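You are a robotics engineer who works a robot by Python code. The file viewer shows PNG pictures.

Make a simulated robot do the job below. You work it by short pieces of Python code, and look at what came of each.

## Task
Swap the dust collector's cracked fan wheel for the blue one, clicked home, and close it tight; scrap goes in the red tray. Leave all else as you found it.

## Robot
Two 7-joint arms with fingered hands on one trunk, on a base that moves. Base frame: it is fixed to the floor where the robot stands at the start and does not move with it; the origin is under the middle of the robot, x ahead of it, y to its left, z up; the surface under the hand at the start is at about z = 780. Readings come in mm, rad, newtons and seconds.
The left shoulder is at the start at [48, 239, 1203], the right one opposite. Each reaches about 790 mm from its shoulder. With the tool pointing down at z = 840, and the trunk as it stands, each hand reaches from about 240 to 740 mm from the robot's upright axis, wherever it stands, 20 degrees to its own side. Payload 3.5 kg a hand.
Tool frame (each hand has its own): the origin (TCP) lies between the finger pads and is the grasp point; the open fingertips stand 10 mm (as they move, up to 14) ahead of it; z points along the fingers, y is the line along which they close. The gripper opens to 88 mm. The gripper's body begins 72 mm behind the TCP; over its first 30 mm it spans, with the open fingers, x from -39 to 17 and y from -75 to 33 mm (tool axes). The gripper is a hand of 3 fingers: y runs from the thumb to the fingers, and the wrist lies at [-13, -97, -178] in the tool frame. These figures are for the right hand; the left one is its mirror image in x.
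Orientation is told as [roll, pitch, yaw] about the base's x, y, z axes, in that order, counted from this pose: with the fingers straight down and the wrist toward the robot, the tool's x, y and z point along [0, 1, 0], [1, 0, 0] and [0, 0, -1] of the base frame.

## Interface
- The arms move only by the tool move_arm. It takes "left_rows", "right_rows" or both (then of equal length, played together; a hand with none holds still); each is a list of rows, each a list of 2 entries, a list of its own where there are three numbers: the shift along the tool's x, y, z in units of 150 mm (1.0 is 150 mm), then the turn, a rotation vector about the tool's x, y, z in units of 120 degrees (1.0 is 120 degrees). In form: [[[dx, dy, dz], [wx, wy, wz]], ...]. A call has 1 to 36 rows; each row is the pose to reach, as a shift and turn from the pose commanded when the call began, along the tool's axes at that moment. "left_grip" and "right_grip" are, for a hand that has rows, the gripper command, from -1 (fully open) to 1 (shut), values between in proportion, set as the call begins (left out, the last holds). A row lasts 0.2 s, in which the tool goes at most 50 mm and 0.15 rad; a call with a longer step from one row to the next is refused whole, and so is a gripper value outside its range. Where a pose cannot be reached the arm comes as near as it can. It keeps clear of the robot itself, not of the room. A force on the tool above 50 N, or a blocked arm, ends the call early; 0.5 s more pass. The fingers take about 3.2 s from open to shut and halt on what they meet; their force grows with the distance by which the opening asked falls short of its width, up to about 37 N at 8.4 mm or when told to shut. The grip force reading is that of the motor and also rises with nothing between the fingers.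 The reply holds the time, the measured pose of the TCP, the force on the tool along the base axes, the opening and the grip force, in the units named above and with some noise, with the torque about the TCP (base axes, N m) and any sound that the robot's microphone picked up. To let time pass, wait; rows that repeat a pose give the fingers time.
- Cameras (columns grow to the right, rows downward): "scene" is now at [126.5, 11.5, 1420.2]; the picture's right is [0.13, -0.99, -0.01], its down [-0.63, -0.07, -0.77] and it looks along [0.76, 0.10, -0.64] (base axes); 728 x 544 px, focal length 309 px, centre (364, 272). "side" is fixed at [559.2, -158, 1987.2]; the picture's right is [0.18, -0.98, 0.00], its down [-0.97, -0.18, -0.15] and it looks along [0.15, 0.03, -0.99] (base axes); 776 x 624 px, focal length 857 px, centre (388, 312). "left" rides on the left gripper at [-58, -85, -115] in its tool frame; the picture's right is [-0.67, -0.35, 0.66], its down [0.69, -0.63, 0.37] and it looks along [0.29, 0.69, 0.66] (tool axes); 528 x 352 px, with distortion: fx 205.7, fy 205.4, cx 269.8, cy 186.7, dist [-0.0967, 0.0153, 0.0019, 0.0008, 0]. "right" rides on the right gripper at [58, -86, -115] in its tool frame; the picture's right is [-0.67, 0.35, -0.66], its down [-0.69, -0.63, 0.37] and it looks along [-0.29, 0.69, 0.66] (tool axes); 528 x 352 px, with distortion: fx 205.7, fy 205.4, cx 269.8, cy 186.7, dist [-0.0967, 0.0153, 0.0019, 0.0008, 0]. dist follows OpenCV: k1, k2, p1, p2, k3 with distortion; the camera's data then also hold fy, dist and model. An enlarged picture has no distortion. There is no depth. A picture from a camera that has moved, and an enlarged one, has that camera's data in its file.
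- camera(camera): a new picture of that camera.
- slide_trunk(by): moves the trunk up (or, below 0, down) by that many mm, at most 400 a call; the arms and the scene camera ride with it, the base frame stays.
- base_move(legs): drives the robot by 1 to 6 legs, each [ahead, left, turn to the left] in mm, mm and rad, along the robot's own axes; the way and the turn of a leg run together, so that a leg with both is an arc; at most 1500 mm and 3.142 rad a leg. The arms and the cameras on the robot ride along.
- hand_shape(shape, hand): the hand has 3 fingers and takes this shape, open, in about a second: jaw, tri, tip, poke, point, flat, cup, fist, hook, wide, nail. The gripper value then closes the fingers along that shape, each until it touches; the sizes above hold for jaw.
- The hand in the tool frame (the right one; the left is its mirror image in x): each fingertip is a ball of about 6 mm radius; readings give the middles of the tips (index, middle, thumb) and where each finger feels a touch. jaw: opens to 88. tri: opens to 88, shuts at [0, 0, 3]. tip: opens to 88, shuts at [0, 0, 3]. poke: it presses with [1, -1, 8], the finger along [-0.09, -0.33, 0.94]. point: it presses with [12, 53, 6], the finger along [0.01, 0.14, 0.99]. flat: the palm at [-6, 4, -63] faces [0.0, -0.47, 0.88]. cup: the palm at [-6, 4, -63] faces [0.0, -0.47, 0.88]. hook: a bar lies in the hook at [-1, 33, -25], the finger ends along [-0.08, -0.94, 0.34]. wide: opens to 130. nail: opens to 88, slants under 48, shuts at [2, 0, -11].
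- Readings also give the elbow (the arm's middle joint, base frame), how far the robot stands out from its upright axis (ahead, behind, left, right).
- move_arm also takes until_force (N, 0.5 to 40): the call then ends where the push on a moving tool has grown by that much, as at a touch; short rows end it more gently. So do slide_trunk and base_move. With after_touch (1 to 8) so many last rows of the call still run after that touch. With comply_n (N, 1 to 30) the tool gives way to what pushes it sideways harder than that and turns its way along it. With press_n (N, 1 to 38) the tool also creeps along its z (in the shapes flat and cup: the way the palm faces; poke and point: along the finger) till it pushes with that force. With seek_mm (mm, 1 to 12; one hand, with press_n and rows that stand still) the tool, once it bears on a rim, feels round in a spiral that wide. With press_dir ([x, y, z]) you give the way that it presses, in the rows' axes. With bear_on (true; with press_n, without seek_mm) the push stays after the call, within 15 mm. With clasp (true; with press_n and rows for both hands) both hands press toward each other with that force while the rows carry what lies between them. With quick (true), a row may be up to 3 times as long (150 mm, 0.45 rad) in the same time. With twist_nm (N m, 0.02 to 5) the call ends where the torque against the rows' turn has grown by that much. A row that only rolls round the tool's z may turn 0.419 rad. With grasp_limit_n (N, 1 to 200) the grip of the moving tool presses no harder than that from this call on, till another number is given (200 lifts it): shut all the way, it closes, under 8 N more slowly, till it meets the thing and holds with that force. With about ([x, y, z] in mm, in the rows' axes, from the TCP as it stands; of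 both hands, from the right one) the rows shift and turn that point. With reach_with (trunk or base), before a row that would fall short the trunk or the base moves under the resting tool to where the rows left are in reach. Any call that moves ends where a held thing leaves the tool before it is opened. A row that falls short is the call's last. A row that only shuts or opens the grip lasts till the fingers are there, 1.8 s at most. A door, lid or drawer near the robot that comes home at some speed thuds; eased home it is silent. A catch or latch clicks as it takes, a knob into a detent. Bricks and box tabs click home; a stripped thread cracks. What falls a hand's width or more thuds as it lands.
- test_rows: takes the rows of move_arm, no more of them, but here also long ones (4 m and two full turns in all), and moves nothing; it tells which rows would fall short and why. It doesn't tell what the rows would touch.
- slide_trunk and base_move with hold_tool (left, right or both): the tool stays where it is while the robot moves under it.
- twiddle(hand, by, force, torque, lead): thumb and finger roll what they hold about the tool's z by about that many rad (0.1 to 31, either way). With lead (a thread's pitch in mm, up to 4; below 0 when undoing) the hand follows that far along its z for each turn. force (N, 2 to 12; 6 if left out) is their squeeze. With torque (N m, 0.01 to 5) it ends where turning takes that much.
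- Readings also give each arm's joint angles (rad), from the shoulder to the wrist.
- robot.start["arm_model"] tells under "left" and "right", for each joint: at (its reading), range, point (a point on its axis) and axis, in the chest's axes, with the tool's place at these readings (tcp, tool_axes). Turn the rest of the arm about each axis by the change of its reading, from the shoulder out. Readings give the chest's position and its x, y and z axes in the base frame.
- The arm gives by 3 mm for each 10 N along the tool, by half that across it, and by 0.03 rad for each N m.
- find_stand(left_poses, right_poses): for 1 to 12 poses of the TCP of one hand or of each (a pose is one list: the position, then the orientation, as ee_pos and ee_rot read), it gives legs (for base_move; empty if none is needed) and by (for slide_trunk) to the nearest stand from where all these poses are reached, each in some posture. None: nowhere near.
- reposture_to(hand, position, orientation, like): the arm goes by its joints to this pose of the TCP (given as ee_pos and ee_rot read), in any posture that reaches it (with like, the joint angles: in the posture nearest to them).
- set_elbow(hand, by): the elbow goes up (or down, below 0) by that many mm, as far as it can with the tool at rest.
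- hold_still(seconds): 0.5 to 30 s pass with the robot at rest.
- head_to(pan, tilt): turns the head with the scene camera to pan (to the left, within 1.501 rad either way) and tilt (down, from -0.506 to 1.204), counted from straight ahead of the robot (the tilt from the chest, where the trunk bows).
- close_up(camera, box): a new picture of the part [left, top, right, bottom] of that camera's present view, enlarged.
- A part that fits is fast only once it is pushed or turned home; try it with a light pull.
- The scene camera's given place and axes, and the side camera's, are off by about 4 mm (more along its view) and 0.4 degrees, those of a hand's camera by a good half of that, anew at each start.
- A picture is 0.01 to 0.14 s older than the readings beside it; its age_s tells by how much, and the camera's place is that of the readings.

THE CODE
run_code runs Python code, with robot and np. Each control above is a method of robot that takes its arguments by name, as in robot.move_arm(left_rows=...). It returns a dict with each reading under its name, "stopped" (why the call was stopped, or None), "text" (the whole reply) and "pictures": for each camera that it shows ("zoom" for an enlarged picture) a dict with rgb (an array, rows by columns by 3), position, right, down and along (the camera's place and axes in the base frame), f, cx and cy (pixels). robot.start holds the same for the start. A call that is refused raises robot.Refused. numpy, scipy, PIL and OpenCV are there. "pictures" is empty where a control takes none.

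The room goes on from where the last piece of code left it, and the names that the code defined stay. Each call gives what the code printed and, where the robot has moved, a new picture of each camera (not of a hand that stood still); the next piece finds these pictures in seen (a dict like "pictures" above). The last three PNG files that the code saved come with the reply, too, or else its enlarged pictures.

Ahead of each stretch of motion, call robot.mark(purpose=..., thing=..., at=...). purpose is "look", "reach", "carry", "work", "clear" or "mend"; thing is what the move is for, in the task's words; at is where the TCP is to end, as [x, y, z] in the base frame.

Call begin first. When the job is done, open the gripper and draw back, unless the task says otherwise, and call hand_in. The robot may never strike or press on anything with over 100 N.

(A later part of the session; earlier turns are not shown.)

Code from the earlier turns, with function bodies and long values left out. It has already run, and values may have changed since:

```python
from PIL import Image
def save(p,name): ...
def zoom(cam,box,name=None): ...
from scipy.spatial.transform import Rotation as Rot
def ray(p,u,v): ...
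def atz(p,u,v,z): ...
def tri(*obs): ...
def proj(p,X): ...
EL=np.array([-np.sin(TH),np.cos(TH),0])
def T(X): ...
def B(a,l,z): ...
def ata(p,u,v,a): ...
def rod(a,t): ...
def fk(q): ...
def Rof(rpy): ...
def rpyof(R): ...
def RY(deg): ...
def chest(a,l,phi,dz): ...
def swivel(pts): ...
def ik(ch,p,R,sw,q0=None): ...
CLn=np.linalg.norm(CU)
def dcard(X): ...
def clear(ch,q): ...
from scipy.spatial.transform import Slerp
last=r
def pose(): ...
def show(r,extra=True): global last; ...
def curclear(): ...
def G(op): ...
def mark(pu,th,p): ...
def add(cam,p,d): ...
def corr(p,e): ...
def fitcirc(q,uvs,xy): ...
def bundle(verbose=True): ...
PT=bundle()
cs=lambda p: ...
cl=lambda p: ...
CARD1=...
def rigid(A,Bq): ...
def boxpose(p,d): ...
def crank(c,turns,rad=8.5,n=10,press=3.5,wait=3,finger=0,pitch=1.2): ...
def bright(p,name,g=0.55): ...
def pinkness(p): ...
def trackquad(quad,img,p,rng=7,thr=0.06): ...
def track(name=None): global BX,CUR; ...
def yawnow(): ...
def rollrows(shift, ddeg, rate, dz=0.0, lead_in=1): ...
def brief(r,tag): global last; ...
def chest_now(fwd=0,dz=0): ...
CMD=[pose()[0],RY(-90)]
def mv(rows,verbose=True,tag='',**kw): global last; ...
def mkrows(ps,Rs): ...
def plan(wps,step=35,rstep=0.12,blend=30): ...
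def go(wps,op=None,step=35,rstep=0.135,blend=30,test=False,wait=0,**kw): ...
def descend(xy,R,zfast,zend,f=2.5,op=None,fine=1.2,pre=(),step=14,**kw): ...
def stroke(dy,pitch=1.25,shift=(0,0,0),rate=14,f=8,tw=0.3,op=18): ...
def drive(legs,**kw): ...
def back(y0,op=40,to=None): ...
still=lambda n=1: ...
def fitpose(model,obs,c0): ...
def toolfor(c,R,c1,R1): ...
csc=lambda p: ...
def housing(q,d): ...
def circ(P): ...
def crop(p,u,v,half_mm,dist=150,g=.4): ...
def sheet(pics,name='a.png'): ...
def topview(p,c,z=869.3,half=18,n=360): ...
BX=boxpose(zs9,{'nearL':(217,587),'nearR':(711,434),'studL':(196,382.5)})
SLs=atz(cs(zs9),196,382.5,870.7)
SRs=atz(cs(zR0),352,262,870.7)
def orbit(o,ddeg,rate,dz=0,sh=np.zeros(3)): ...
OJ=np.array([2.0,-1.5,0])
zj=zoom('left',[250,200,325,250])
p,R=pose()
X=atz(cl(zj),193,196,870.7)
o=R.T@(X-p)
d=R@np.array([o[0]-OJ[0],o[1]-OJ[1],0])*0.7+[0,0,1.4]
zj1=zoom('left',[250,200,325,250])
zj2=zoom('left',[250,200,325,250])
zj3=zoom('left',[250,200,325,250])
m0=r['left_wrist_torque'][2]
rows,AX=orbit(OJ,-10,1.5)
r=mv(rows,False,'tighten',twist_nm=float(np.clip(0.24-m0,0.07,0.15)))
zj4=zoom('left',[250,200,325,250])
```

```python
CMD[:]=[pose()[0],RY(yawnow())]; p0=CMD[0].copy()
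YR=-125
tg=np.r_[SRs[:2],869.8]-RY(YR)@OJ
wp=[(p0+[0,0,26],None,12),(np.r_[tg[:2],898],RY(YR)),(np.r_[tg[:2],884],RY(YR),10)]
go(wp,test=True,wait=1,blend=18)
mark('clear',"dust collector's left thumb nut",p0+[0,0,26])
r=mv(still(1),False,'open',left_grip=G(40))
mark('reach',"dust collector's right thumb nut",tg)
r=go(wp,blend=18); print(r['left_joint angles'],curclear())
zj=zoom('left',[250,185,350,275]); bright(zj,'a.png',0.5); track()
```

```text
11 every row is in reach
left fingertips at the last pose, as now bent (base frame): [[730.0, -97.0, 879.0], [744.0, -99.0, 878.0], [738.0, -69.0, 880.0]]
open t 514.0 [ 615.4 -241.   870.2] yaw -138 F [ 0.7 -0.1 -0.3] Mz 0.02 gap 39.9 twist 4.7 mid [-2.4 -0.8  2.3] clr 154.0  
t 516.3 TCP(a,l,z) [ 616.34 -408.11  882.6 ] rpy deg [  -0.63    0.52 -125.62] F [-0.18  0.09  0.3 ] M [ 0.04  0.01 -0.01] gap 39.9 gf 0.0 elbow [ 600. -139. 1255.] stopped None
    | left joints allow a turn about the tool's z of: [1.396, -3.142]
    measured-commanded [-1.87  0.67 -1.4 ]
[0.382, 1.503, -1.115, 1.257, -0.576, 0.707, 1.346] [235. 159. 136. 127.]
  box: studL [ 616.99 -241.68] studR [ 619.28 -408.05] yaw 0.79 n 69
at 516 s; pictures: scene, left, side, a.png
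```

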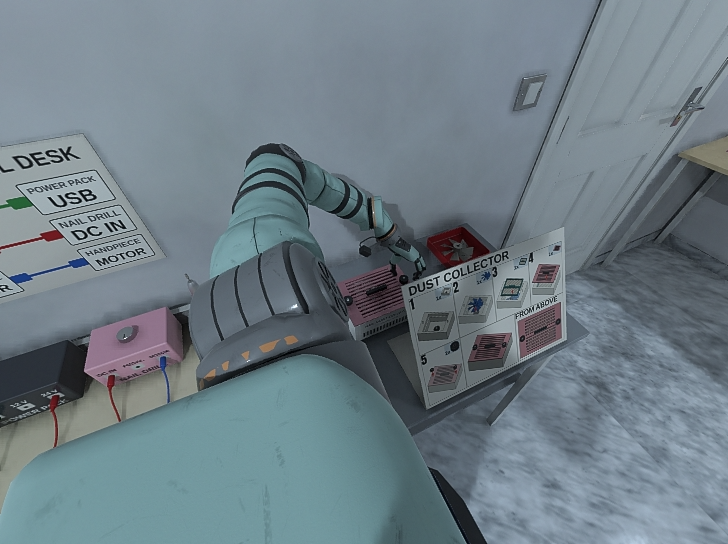

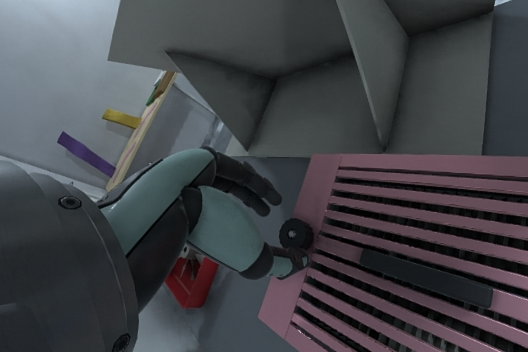

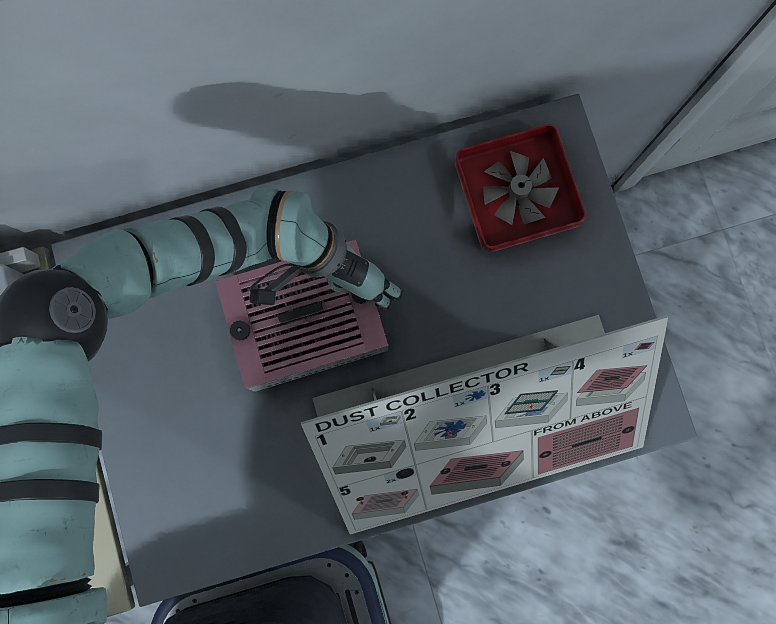

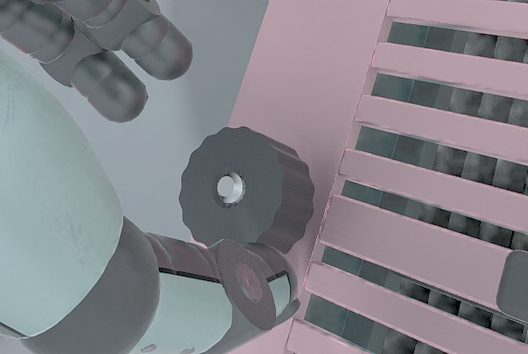

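```python
p,R=pose(); X=atz(cl(zj),226,186,870.7); print(T(X),T(SRs),R.T@(zj['position']-p))
CMD[:]=[p,R]
tg=np.r_[((X+SRs)/2)[:2],869.6]-RY(YR)@OJ
r=go([(tg+[0,0,8],RY(YR)),(tg,RY(YR))],step=5,blend=3)
zk0=zoom('left',[250,200,325,250])
mark('work',"dust collector's right thumb nut",tg)
r=mv(still(2),False,'grip',left_grip=1.0,grasp_limit_n=18); print(r['left_fingertips'],r['left_gripper_force'],r.get('left_touch'))
zk1=zoom('left',[250,200,325,250])
if r.get('left_touch') and all(t is not None for t in r['left_touch']) and np.linalg.norm(r['left_contact_force'])<5.5:
    rows,AX=orbit(OJ,-40,2.5)
    r=mv(rows,False,'tighten',twist_nm=0.17); print(r['left_fingertips'],r['left_gripper_force']); track()
zk2=zoom('left',[250,200,325,250]); bright(zk2,'a.png',0.5)
Image.fromarray(np.hstack([topview(p,SRs) for p in (zk0,zk1,zk2)])).save('b.png')
```

```text
[ 620.16 -408.54  870.7 ] [ 620.71 -408.7   870.7 ] [ -56.44  -84.35 -115.33]
t 517.6 TCP(a,l,z) [ 619.28 -410.5   868.6 ] rpy deg [   0.06   -0.34 -124.76] F [0.   0.22 0.  ] M [ 0.03 -0.04 -0.01] gap 39.9 gf 0.0 elbow [ 598. -138. 1242.] stopped None
    | left joints allow a turn about the tool's z of: [1.047, -2.443]
    measured-commanded [ 1.34 -1.8  -1.  ]
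grip t 519.6 [ 618.8 -410.5  868.7] yaw -125 F [-2.7 -0.1  0.3] Mz 0.05 gap 15.1 twist 4.6 mid [-2.6 -4.6  3. ] clr 132.0  
[[-4.9, 10.4, 3.9], [9.7, 9.9, 2.9], [-0.3, -19.5, 2.2]] 12.7 [[-4.0, 9.1, 4.2], [6.7, 6.7, 3.1], [0.3, -15.0, 2.0]]
tighten t 521.5 [ 621.2 -411.6  867.4] yaw -137 F [ 0.2 -3.7 -0.5] Mz 0.14 gap 13.5 twist 7.0 mid [-4.4 -2.4  3. ] clr 146.0 stopped in row 7 (left hand): the torque grew by the amount asked; the commanded pose is now the measured one ['stopped in row 7 (left hand): the torque grew by the amount asked; the commanded pose is now the measured one']
[[-7.9, 12.5, 3.9], [8.9, 8.4, 2.3], [-0.9, -17.3, 2.1]] 17.9
  box: studL [ 616.94 -241.65] studR [ 619.23 -408.02] yaw 0.79 n 65
at 522 s; pictures: scene, left, side, a.png, b.png
```

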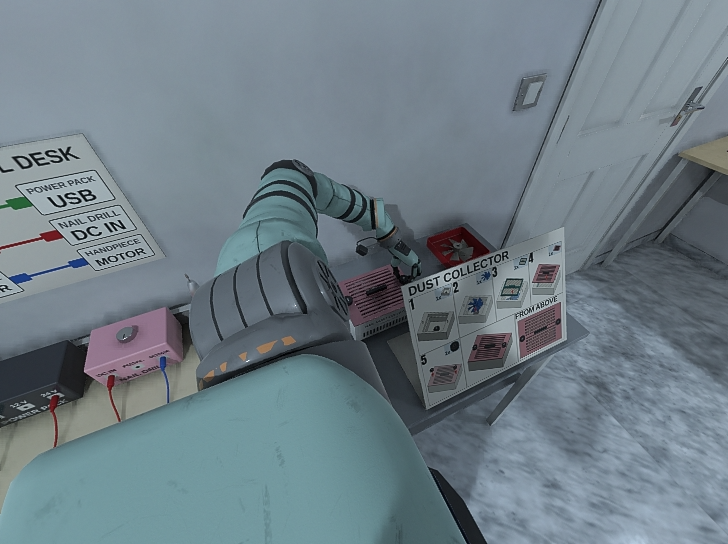

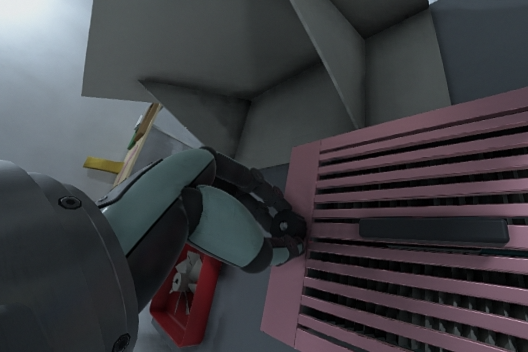

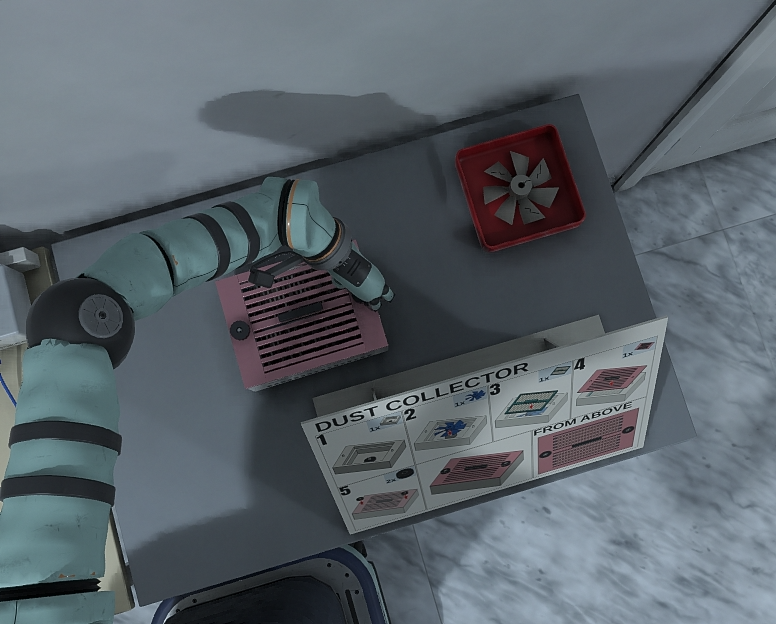

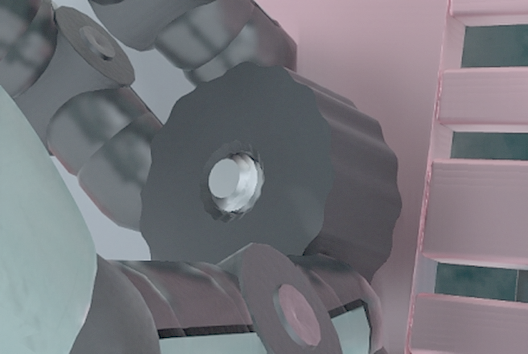

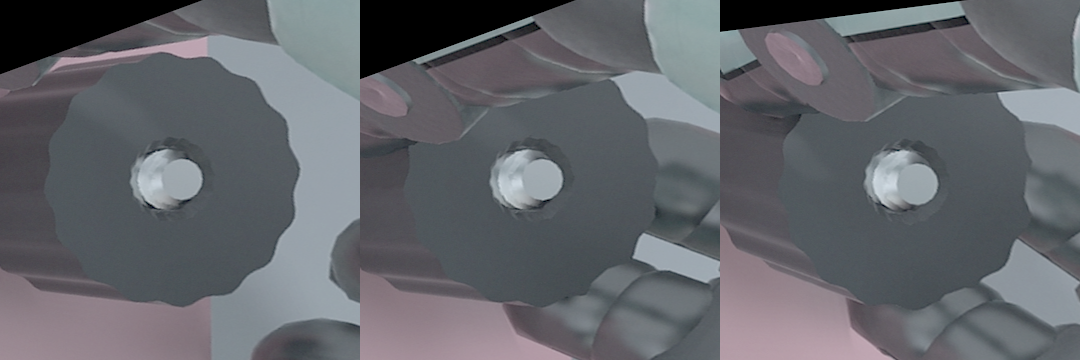

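```python
zc3=zoom('side',[285,385,375,457]); save(zc3,'a.png'); zc4=zoom('scene',[385,265,445,310]); save(zc4,'b.png'); zc5=zoom('side',[570,300,710,460],'c.png')
```

```text
at 522 s; pictures: a.png, b.png, c.png
```

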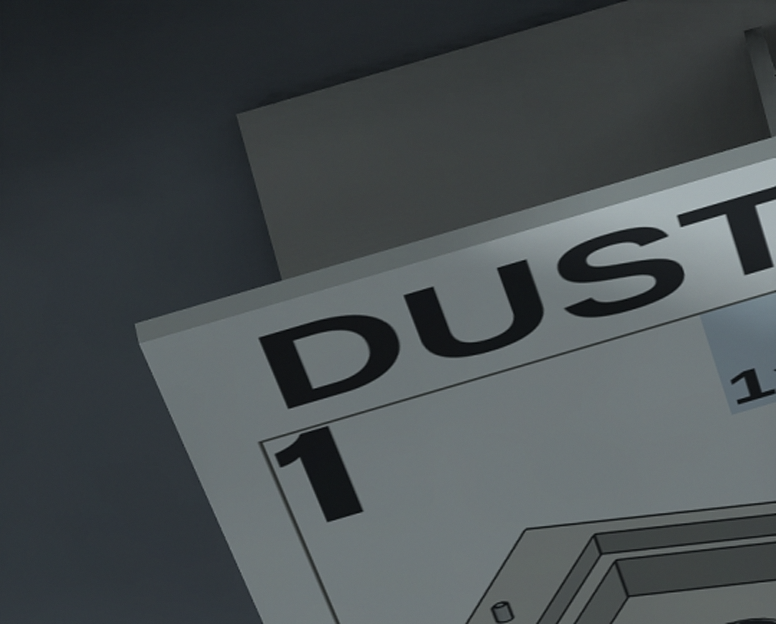

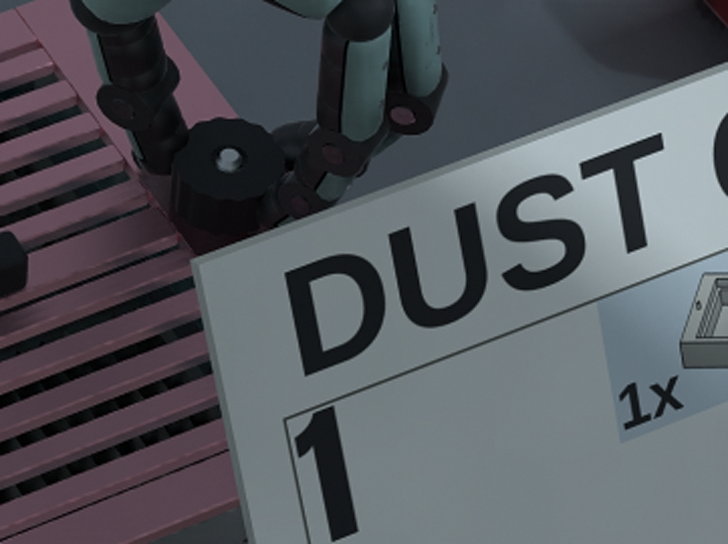

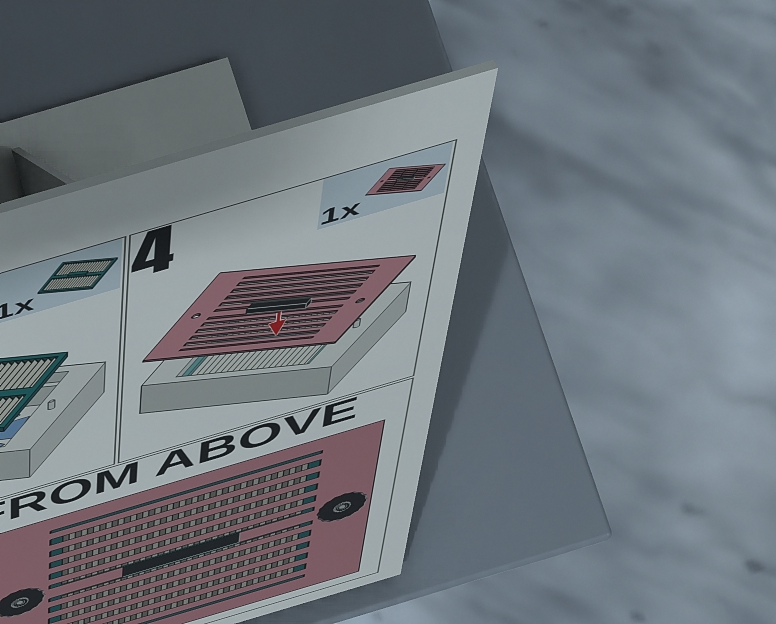

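```python
CT,e=tri((cs(zc3),139,343),(csc(zc4),199,264)); print(T(CT),e,T(tri((cs(zc3),260,442),(csc(zc4),284,419))[0]))
U=CT-CARD1['BL']; U-=EL*(U@EL); U/=np.linalg.norm(U); Nn=np.cross(EL,U); Nn*=np.sign(Nn[2]); print(T(U),T(Nn))
CG=CT-1.7*Nn-20*U-28*EL
zc=-U*np.cos(np.radians(30))-EL*np.sin(np.radians(30)); RC=np.array([np.cross(Nn,zc),Nn,zc]).T
CMD[:]=pose(); p0=CMD[0].copy()
Rm=Slerp([0,1],Rot.from_matrix([CMD[1],RC]))([0.6]).as_matrix()[0]
wp=[(p0+[0,0,28],None,14),(B(600,-340,1020),Rm),(CG-70*zc-30*Nn,RC),(CG-68*zc,RC),(CG-45*zc,RC,14)]
ps,rs=plan(wp,35,0.135,22)
CU=T(U); C0=T(CT)-CLn*CU
tips=np.array([[-5,26,3],[9,26,3],[0,-27,3],[0,45,-30],[0,-45,-30],[-58,-85,-115],[13,-97,-178]])
for p_,R_ in zip(ps,rs): print(T(p_).round(),[int(dcard(p_+R_@t)) for t in tips])
go(wp+[(CG,RC),(CG+B(13.5,47.2,0),RC)],test=True,blend=22)
qn=np.array(last['left_joint angles']); ch=chest_now()
for sw in (1.2,1.8,2.4):
    q,e,es=ik(ch,CG,RC,sw,qn); print(sw,q,round(e,1),clear(ch,q))
```

```text
[ 468.28 -304.1  1046.89] [0.0, 0.0] [ 452.96 -313.2  1020.33]
[ 0.5  -0.    0.87] [-0.87  0.    0.5 ]
[ 621. -412.  873.] [200, 208, 237, 175, 233, 186, 233]
[ 621. -412.  885.] [194, 203, 232, 169, 227, 183, 233]
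[ 620. -407.  902.] [184, 192, 223, 158, 219, 181, 237]
[ 616. -393.  928.] [166, 173, 208, 140, 207, 187, 245]
[ 611. -377.  955.] [147, 153, 192, 120, 196, 197, 256]
[ 606. -361.  983.] [128, 133, 176, 106, 187, 209, 268]
[ 600. -346. 1010.] [111, 116, 162, 99, 179, 221, 281]
[ 583. -332. 1029.] [90, 94, 141, 87, 163, 221, 280]
[ 558. -318. 1043.] [63, 68, 113, 72, 139, 212, 270]
[ 532. -305. 1057.] [42, 48, 86, 67, 116, 203, 259]
[ 506. -298. 1071.] [36, 41, 60, 73, 94, 190, 246]
[ 488. -301. 1075.] [37, 42, 43, 75, 78, 175, 233]
[ 482. -307. 1067.] [30, 35, 35, 67, 69, 165, 222]
[ 479. -310. 1063.] [27, 32, 33, 63, 65, 161, 217]
16 every row is in reach
left fingertips at the last pose, as now bent (base frame): [[534.0, -42.0, 1029.0], [548.0, -50.0, 1036.0], [562.0, -33.0, 1019.0]]
1.2 [-0.46  0.94  0.4   1.82 -1.33  1.56  0.73] 0.0 [275. 131.  14.  98.]
1.8 [-0.63  1.38  0.14  1.81 -0.67  1.22  0.42] 0.0 [299. 131.  14.  98.]
2.4 [-0.38  1.84 -0.5   1.83 -0.02  1.21 -0.14] 0.0 [301. 131.  14.  98.]
at 522 s; pictures: scene, side
```

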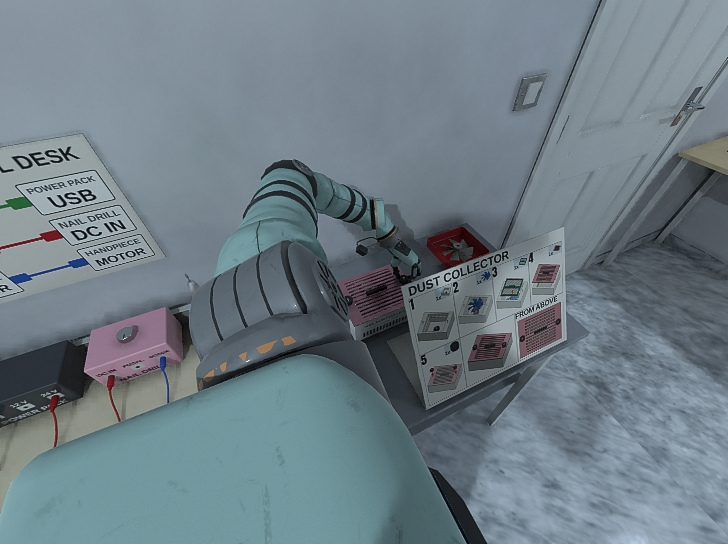

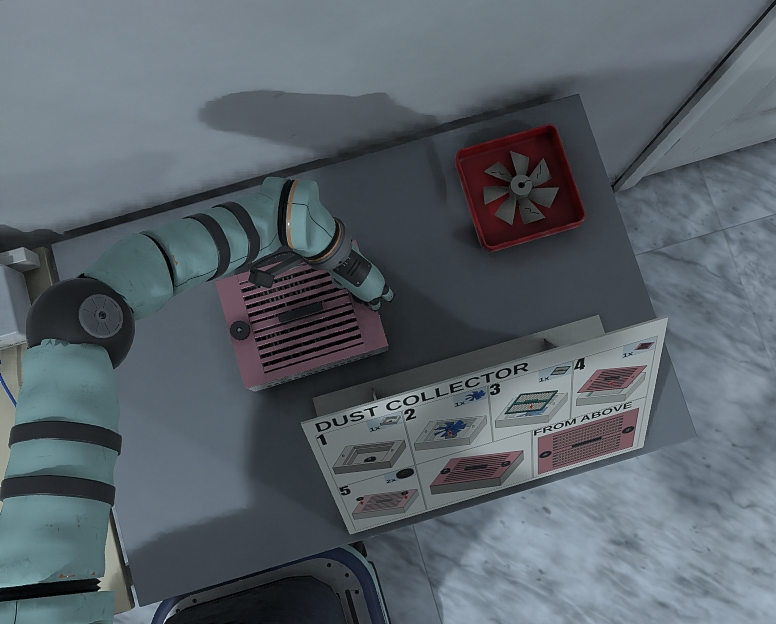

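```python
mark('clear',"dust collector's right thumb nut",p0+[0,0,28])
r=mv(mkrows([p0+[0,0,1.0]]*5,[CMD[1]]*5),False,'open',left_grip=G(40))
mark('mend',"instruction card",CG)
r=go(wp,blend=22)
zc6=zoom('left',[190,110,400,300]); bright(zc6,'a.png'); zend=track('b.png'); zc7=zoom('scene',[325,200,455,340]); bright(zc7,'c.png')
```

```text
open t 523.1 [ 619.1 -410.7  869.8] yaw -138 F [-0.7  0.9  0.3] Mz -0.02 gap 40.5 twist 5.3 mid [-2.8 -0.7  2.4] clr 146.0  
t 527.0 TCP(a,l,z) [ 477.71 -308.74 1065.1 ] rpy deg [  29.56  -29.68 -179.82] F [-0.36 -0.71  1.1 ] M [0.02 0.01 0.03] gap 40.5 gf 0.1 elbow [ 585.  -93. 1405.] stopped None
    | left joints allow a turn about the tool's z of: [2.618, -1.92]
    measured-commanded [-1.47  0.86  2.58]
  box: studL [ 617.6  -242.19] studR [ 619.99 -408.56] yaw 0.82 n 61
at 527 s; pictures: scene, left, side, a.png, b.png, c.png
```

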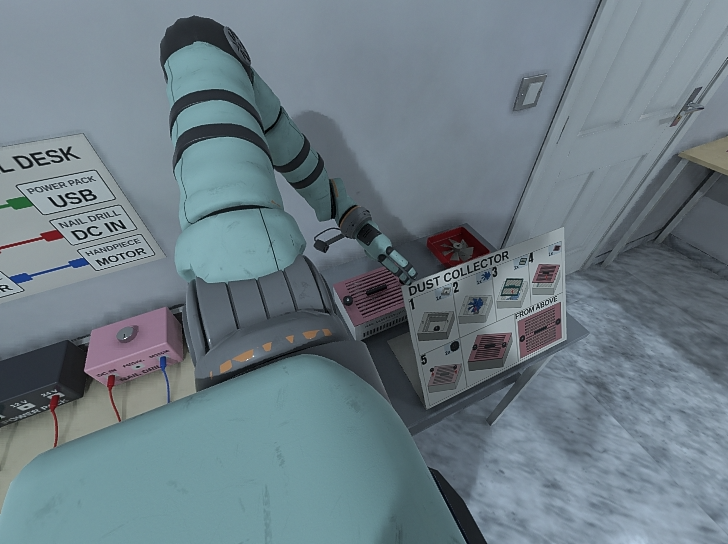

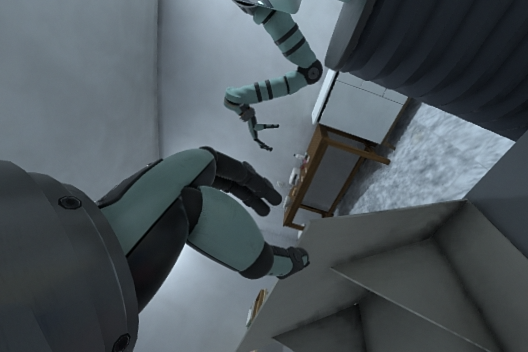

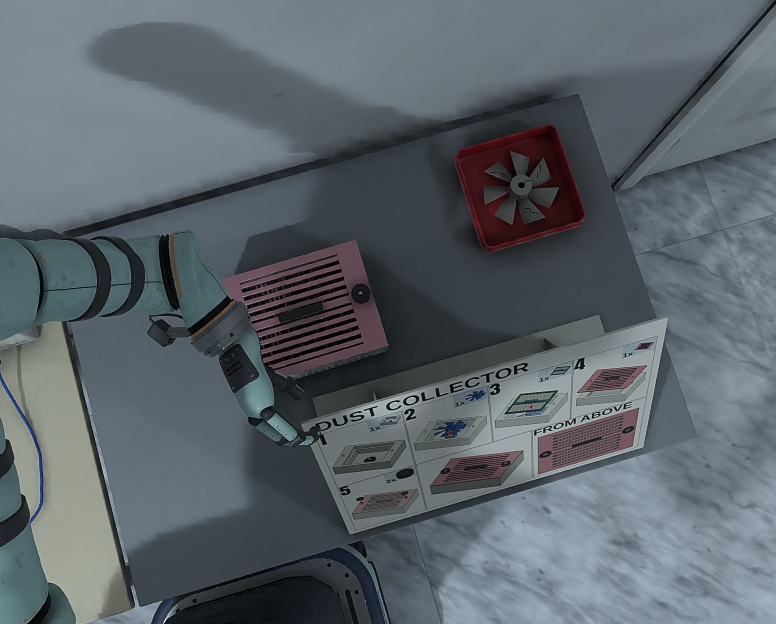

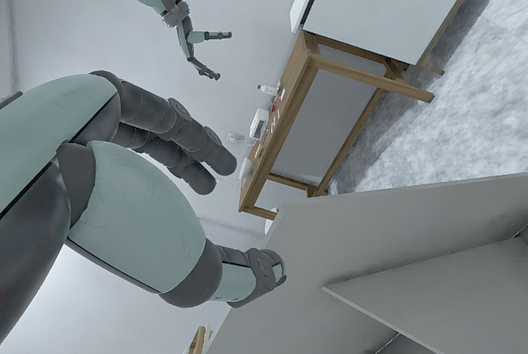

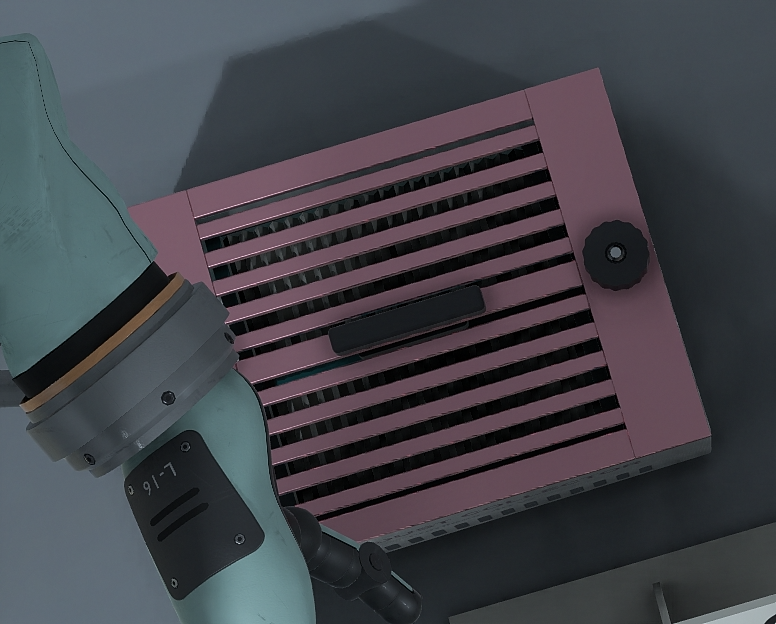

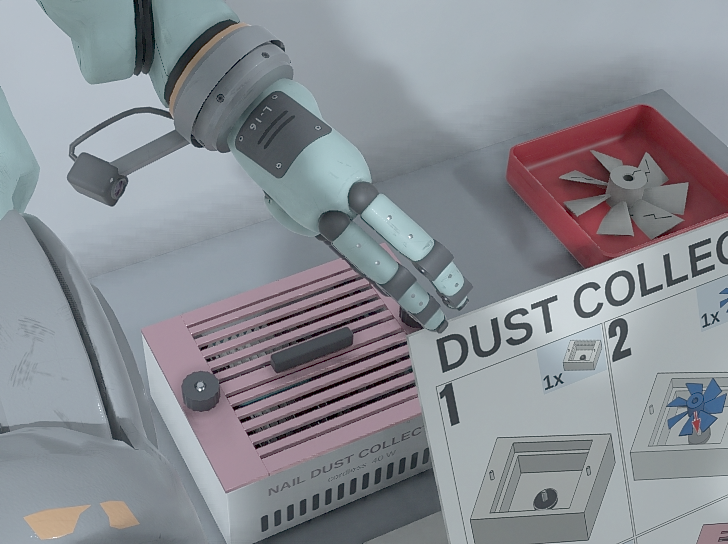

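```python
CB,e=tri((cs(zc3),135,324),(cl(zc6),281,206)); print(T(CB),e,'back face to planned middle',(CG-CB)@Nn)
CG=CG+Nn*(1.7-(CG-CB)@Nn)*0.6
CMD[0]=CMD[0]+B(-1.2,0.6,2.0)
r=go([(CG+Nn*1.0,RC)],step=10,until_force=3)
if not r['stopped']:
    r=mv(still(2),left_grip=1.0,grasp_limit_n=12); print(r['left_fingertips'])
    mark('mend',"instruction card",CG+B(13.5,47.2,0))
    r=go([(CMD[0]+B(13.5,47.3,0.5),RC)],step=5,until_force=10); print(r['left_fingertips'])
zc8=zoom('side',[250,305,630,545],'a.png')
```

```text
[ 471.32 -304.57 1045.06] [0.7, 0.7] back face to planned middle 1.841636087794294
t 529.3 TCP(a,l,z) [ 458.12 -330.98 1027.7 ] rpy deg [  29.56  -29.68 -179.82] F [0.14 0.27 0.3 ] M [-0.   -0.01  0.01] gap 40.5 gf 0.0 elbow [ 601.  -88. 1358.] stopped None
    | left joints allow a turn about the tool's z of: [2.967, -2.094]
    measured-commanded [-0.92  1.12 -1.44]
t 531.9 TCP(a,l,z) [ 457.99 -330.36 1027.4 ] rpy deg [  29.56  -29.62 -179.88] F [-0.13  1.07 -0.3 ] M [ 0.02 -0.02  0.01] gap 0.3 gf 11.9 elbow [ 601.  -88. 1358.] stopped None
    | left_touch: [[-1.0, 0.3, 3.0], [8.3, 0.5, 2.0], [1.1, -3.5, 2.4]]
    | left joints allow a turn about the tool's z of: [2.967, -2.094]
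    measured-commanded [-1.05  1.74 -1.74]
[[-1.1, 2.9, 3.4], [8.9, 3.9, 2.5], [0.6, -7.2, 2.4]]
t 534.8 TCP(a,l,z) [ 470.7  -283.87 1027.3 ] rpy deg [  29.45  -29.74 -179.82] F [ 0.76 -0.5   0.9 ] M [0.02 0.04 0.04] gap 0.3 gf 11.6 elbow [ 591.  -89. 1381.] stopped None
    | left_touch: [[-7.5, -1.3, 4.1], [8.7, -0.6, 2.1], [-0.8, -3.1, 2.9]]
    | left joints allow a turn about the tool's z of: [2.443, -2.094]
    measured-commanded [-1.85  0.92 -2.34]
[[-5.9, 3.4, 3.2], [8.9, 4.3, 2.3], [-1.4, -7.5, 2.2]]
at 535 s; pictures: scene, left, side, a.png
```

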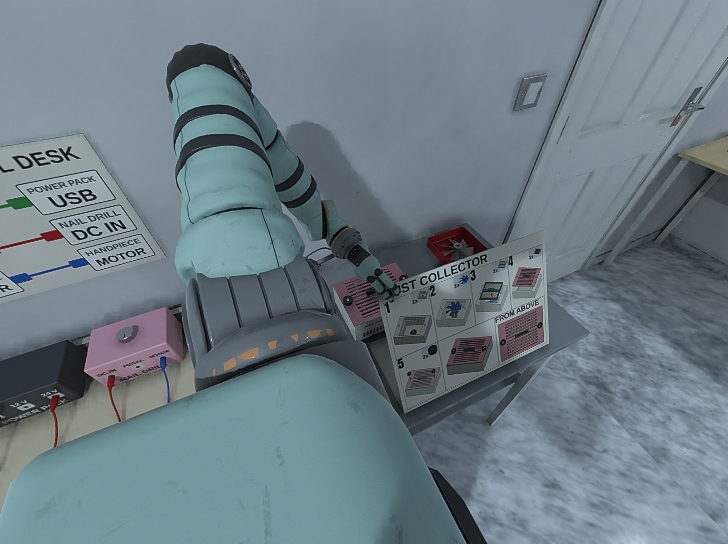

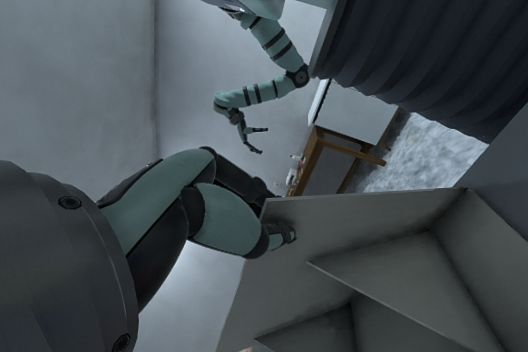

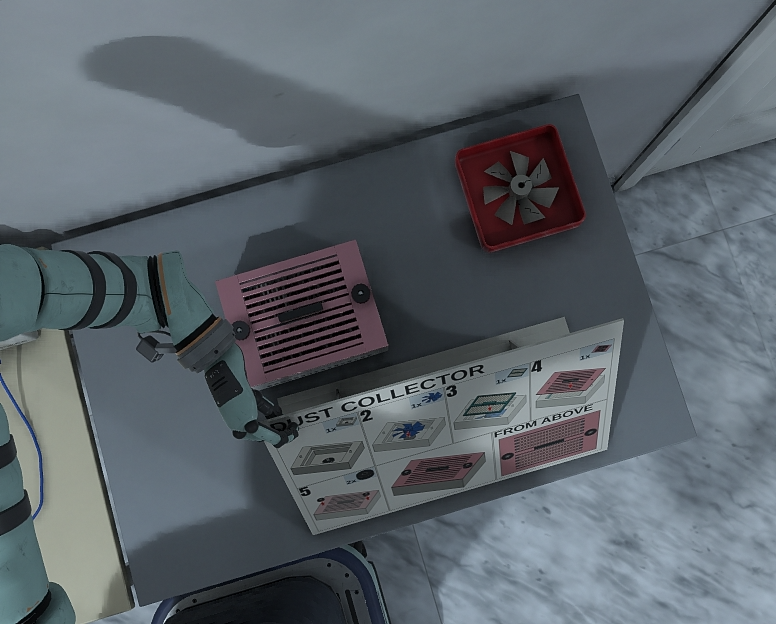

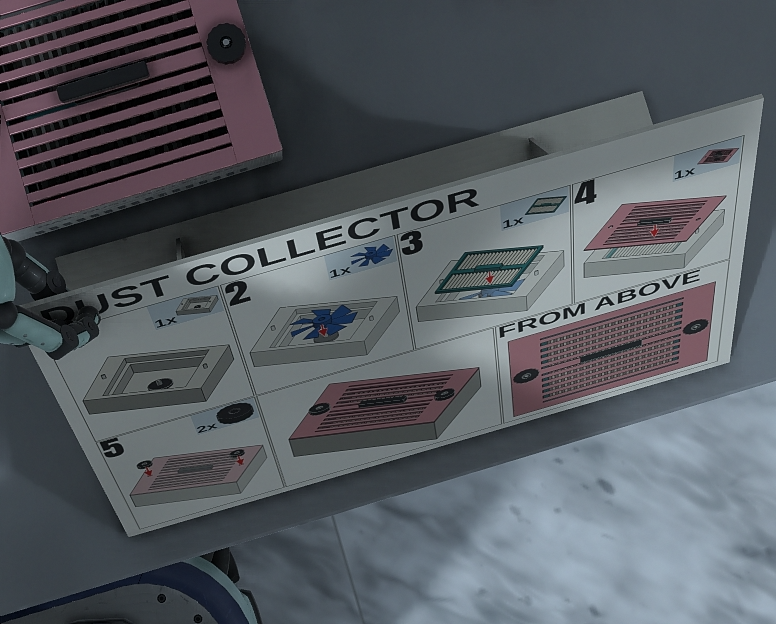

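```python
p0=CMD[0].copy(); pe=B(490,-120,1095)
mark('clear',"instruction card",pe)
wp=[(p0-55*zc,RC,16),(pe,Slerp([0,1],Rot.from_matrix([RC,RY(-150)]))([0.5]).as_matrix()[0])]
go(wp,test=True,wait=1)
r=go(wp,op=88,wait=1,step=28,blend=20); print(curclear())
zend=track('a.png'); zc9=zoom('scene',[320,215,500,350]); bright(zc9,'b.png',0.7); zc8=zoom('side',[250,305,630,545],'c.png')
print('collector moved',T((BX['studL']+BX['studR']-PT['studL']-PT['studR'])/2))
```

```text
10 every row is in reach
left fingertips at the last pose, as now bent (base frame): [[484.0, 116.0, 1091.0], [494.0, 104.0, 1097.0], [495.0, 119.0, 1091.0]]
t 538.9 TCP(a,l,z) [ 488.41 -121.64 1094.8 ] rpy deg [  12.2   -16.44 -162.58] F [-0.36  0.18 -0.1 ] M [-0.02  0.04  0.02] gap 87.1 gf 0.0 elbow [ 516. -120. 1497.] stopped None
    | left joints allow a turn about the tool's z of: [1.047, -1.222]
    measured-commanded [-1.59 -1.64 -0.2 ]
[321. 303. 199. 306.]
  box: studL [ 617.44 -241.86] studR [ 619.96 -408.23] yaw 0.87 n 99
collector moved [-6.09 -7.59  0.  ]
at 539 s; pictures: scene, left, side, a.png, b.png, c.png
```

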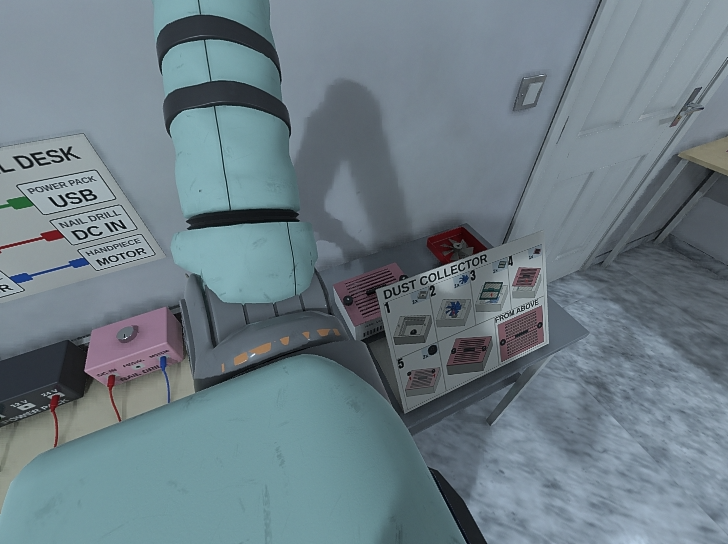

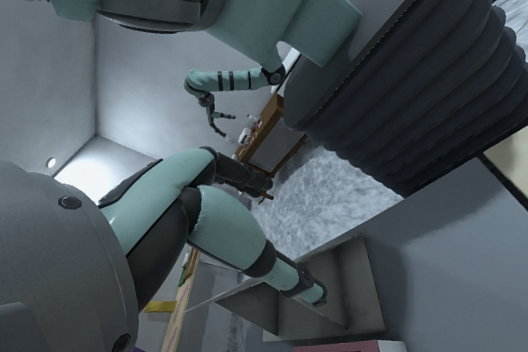

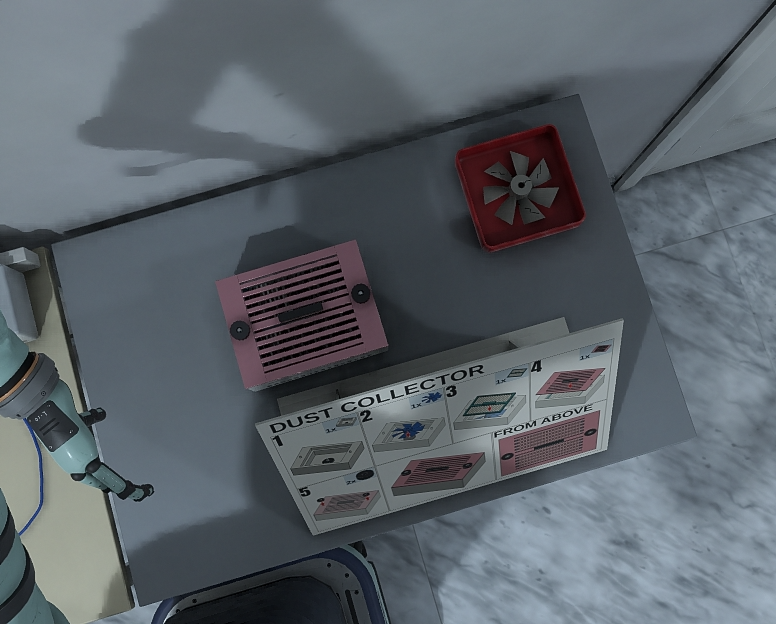

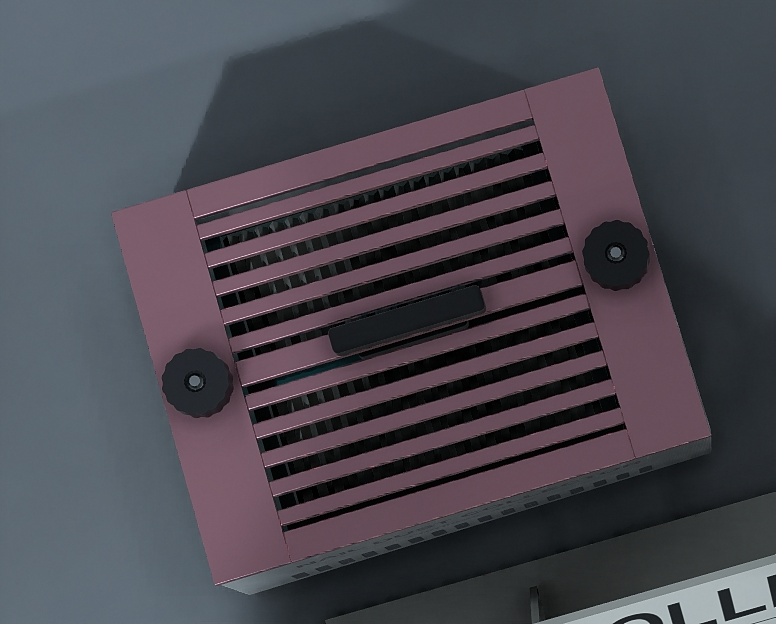

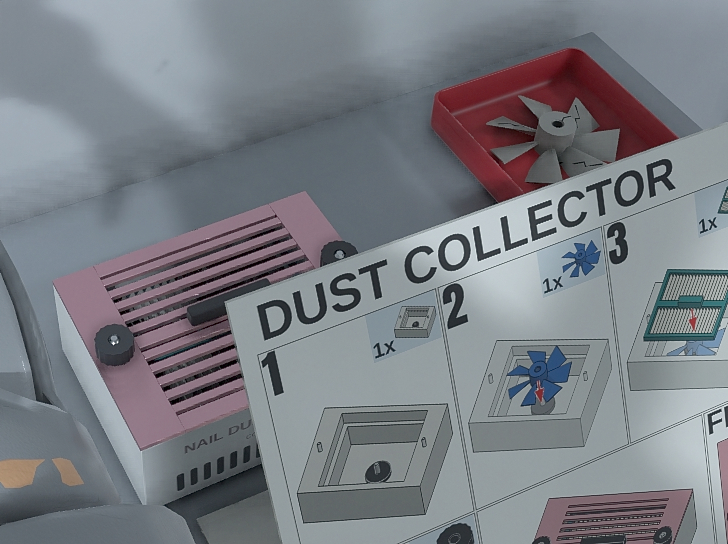

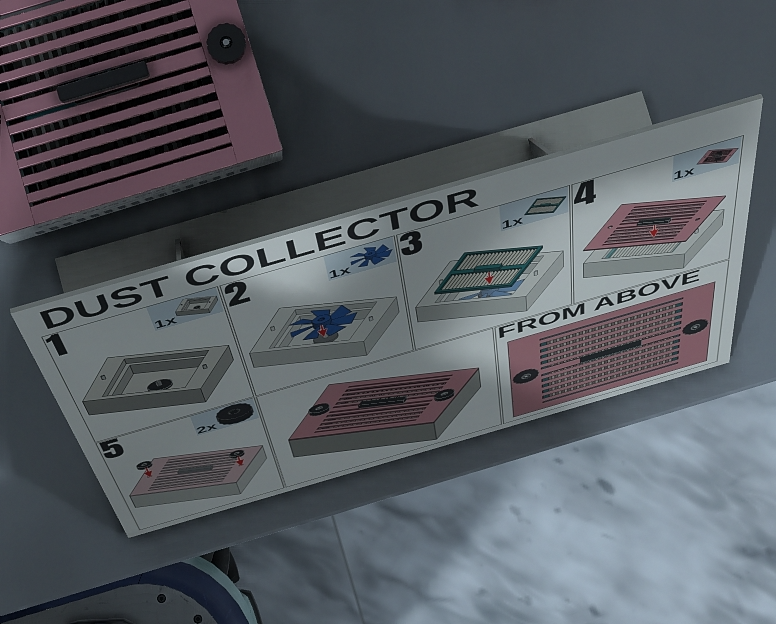

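Request:
hand_in()

```text
Handed in.
```

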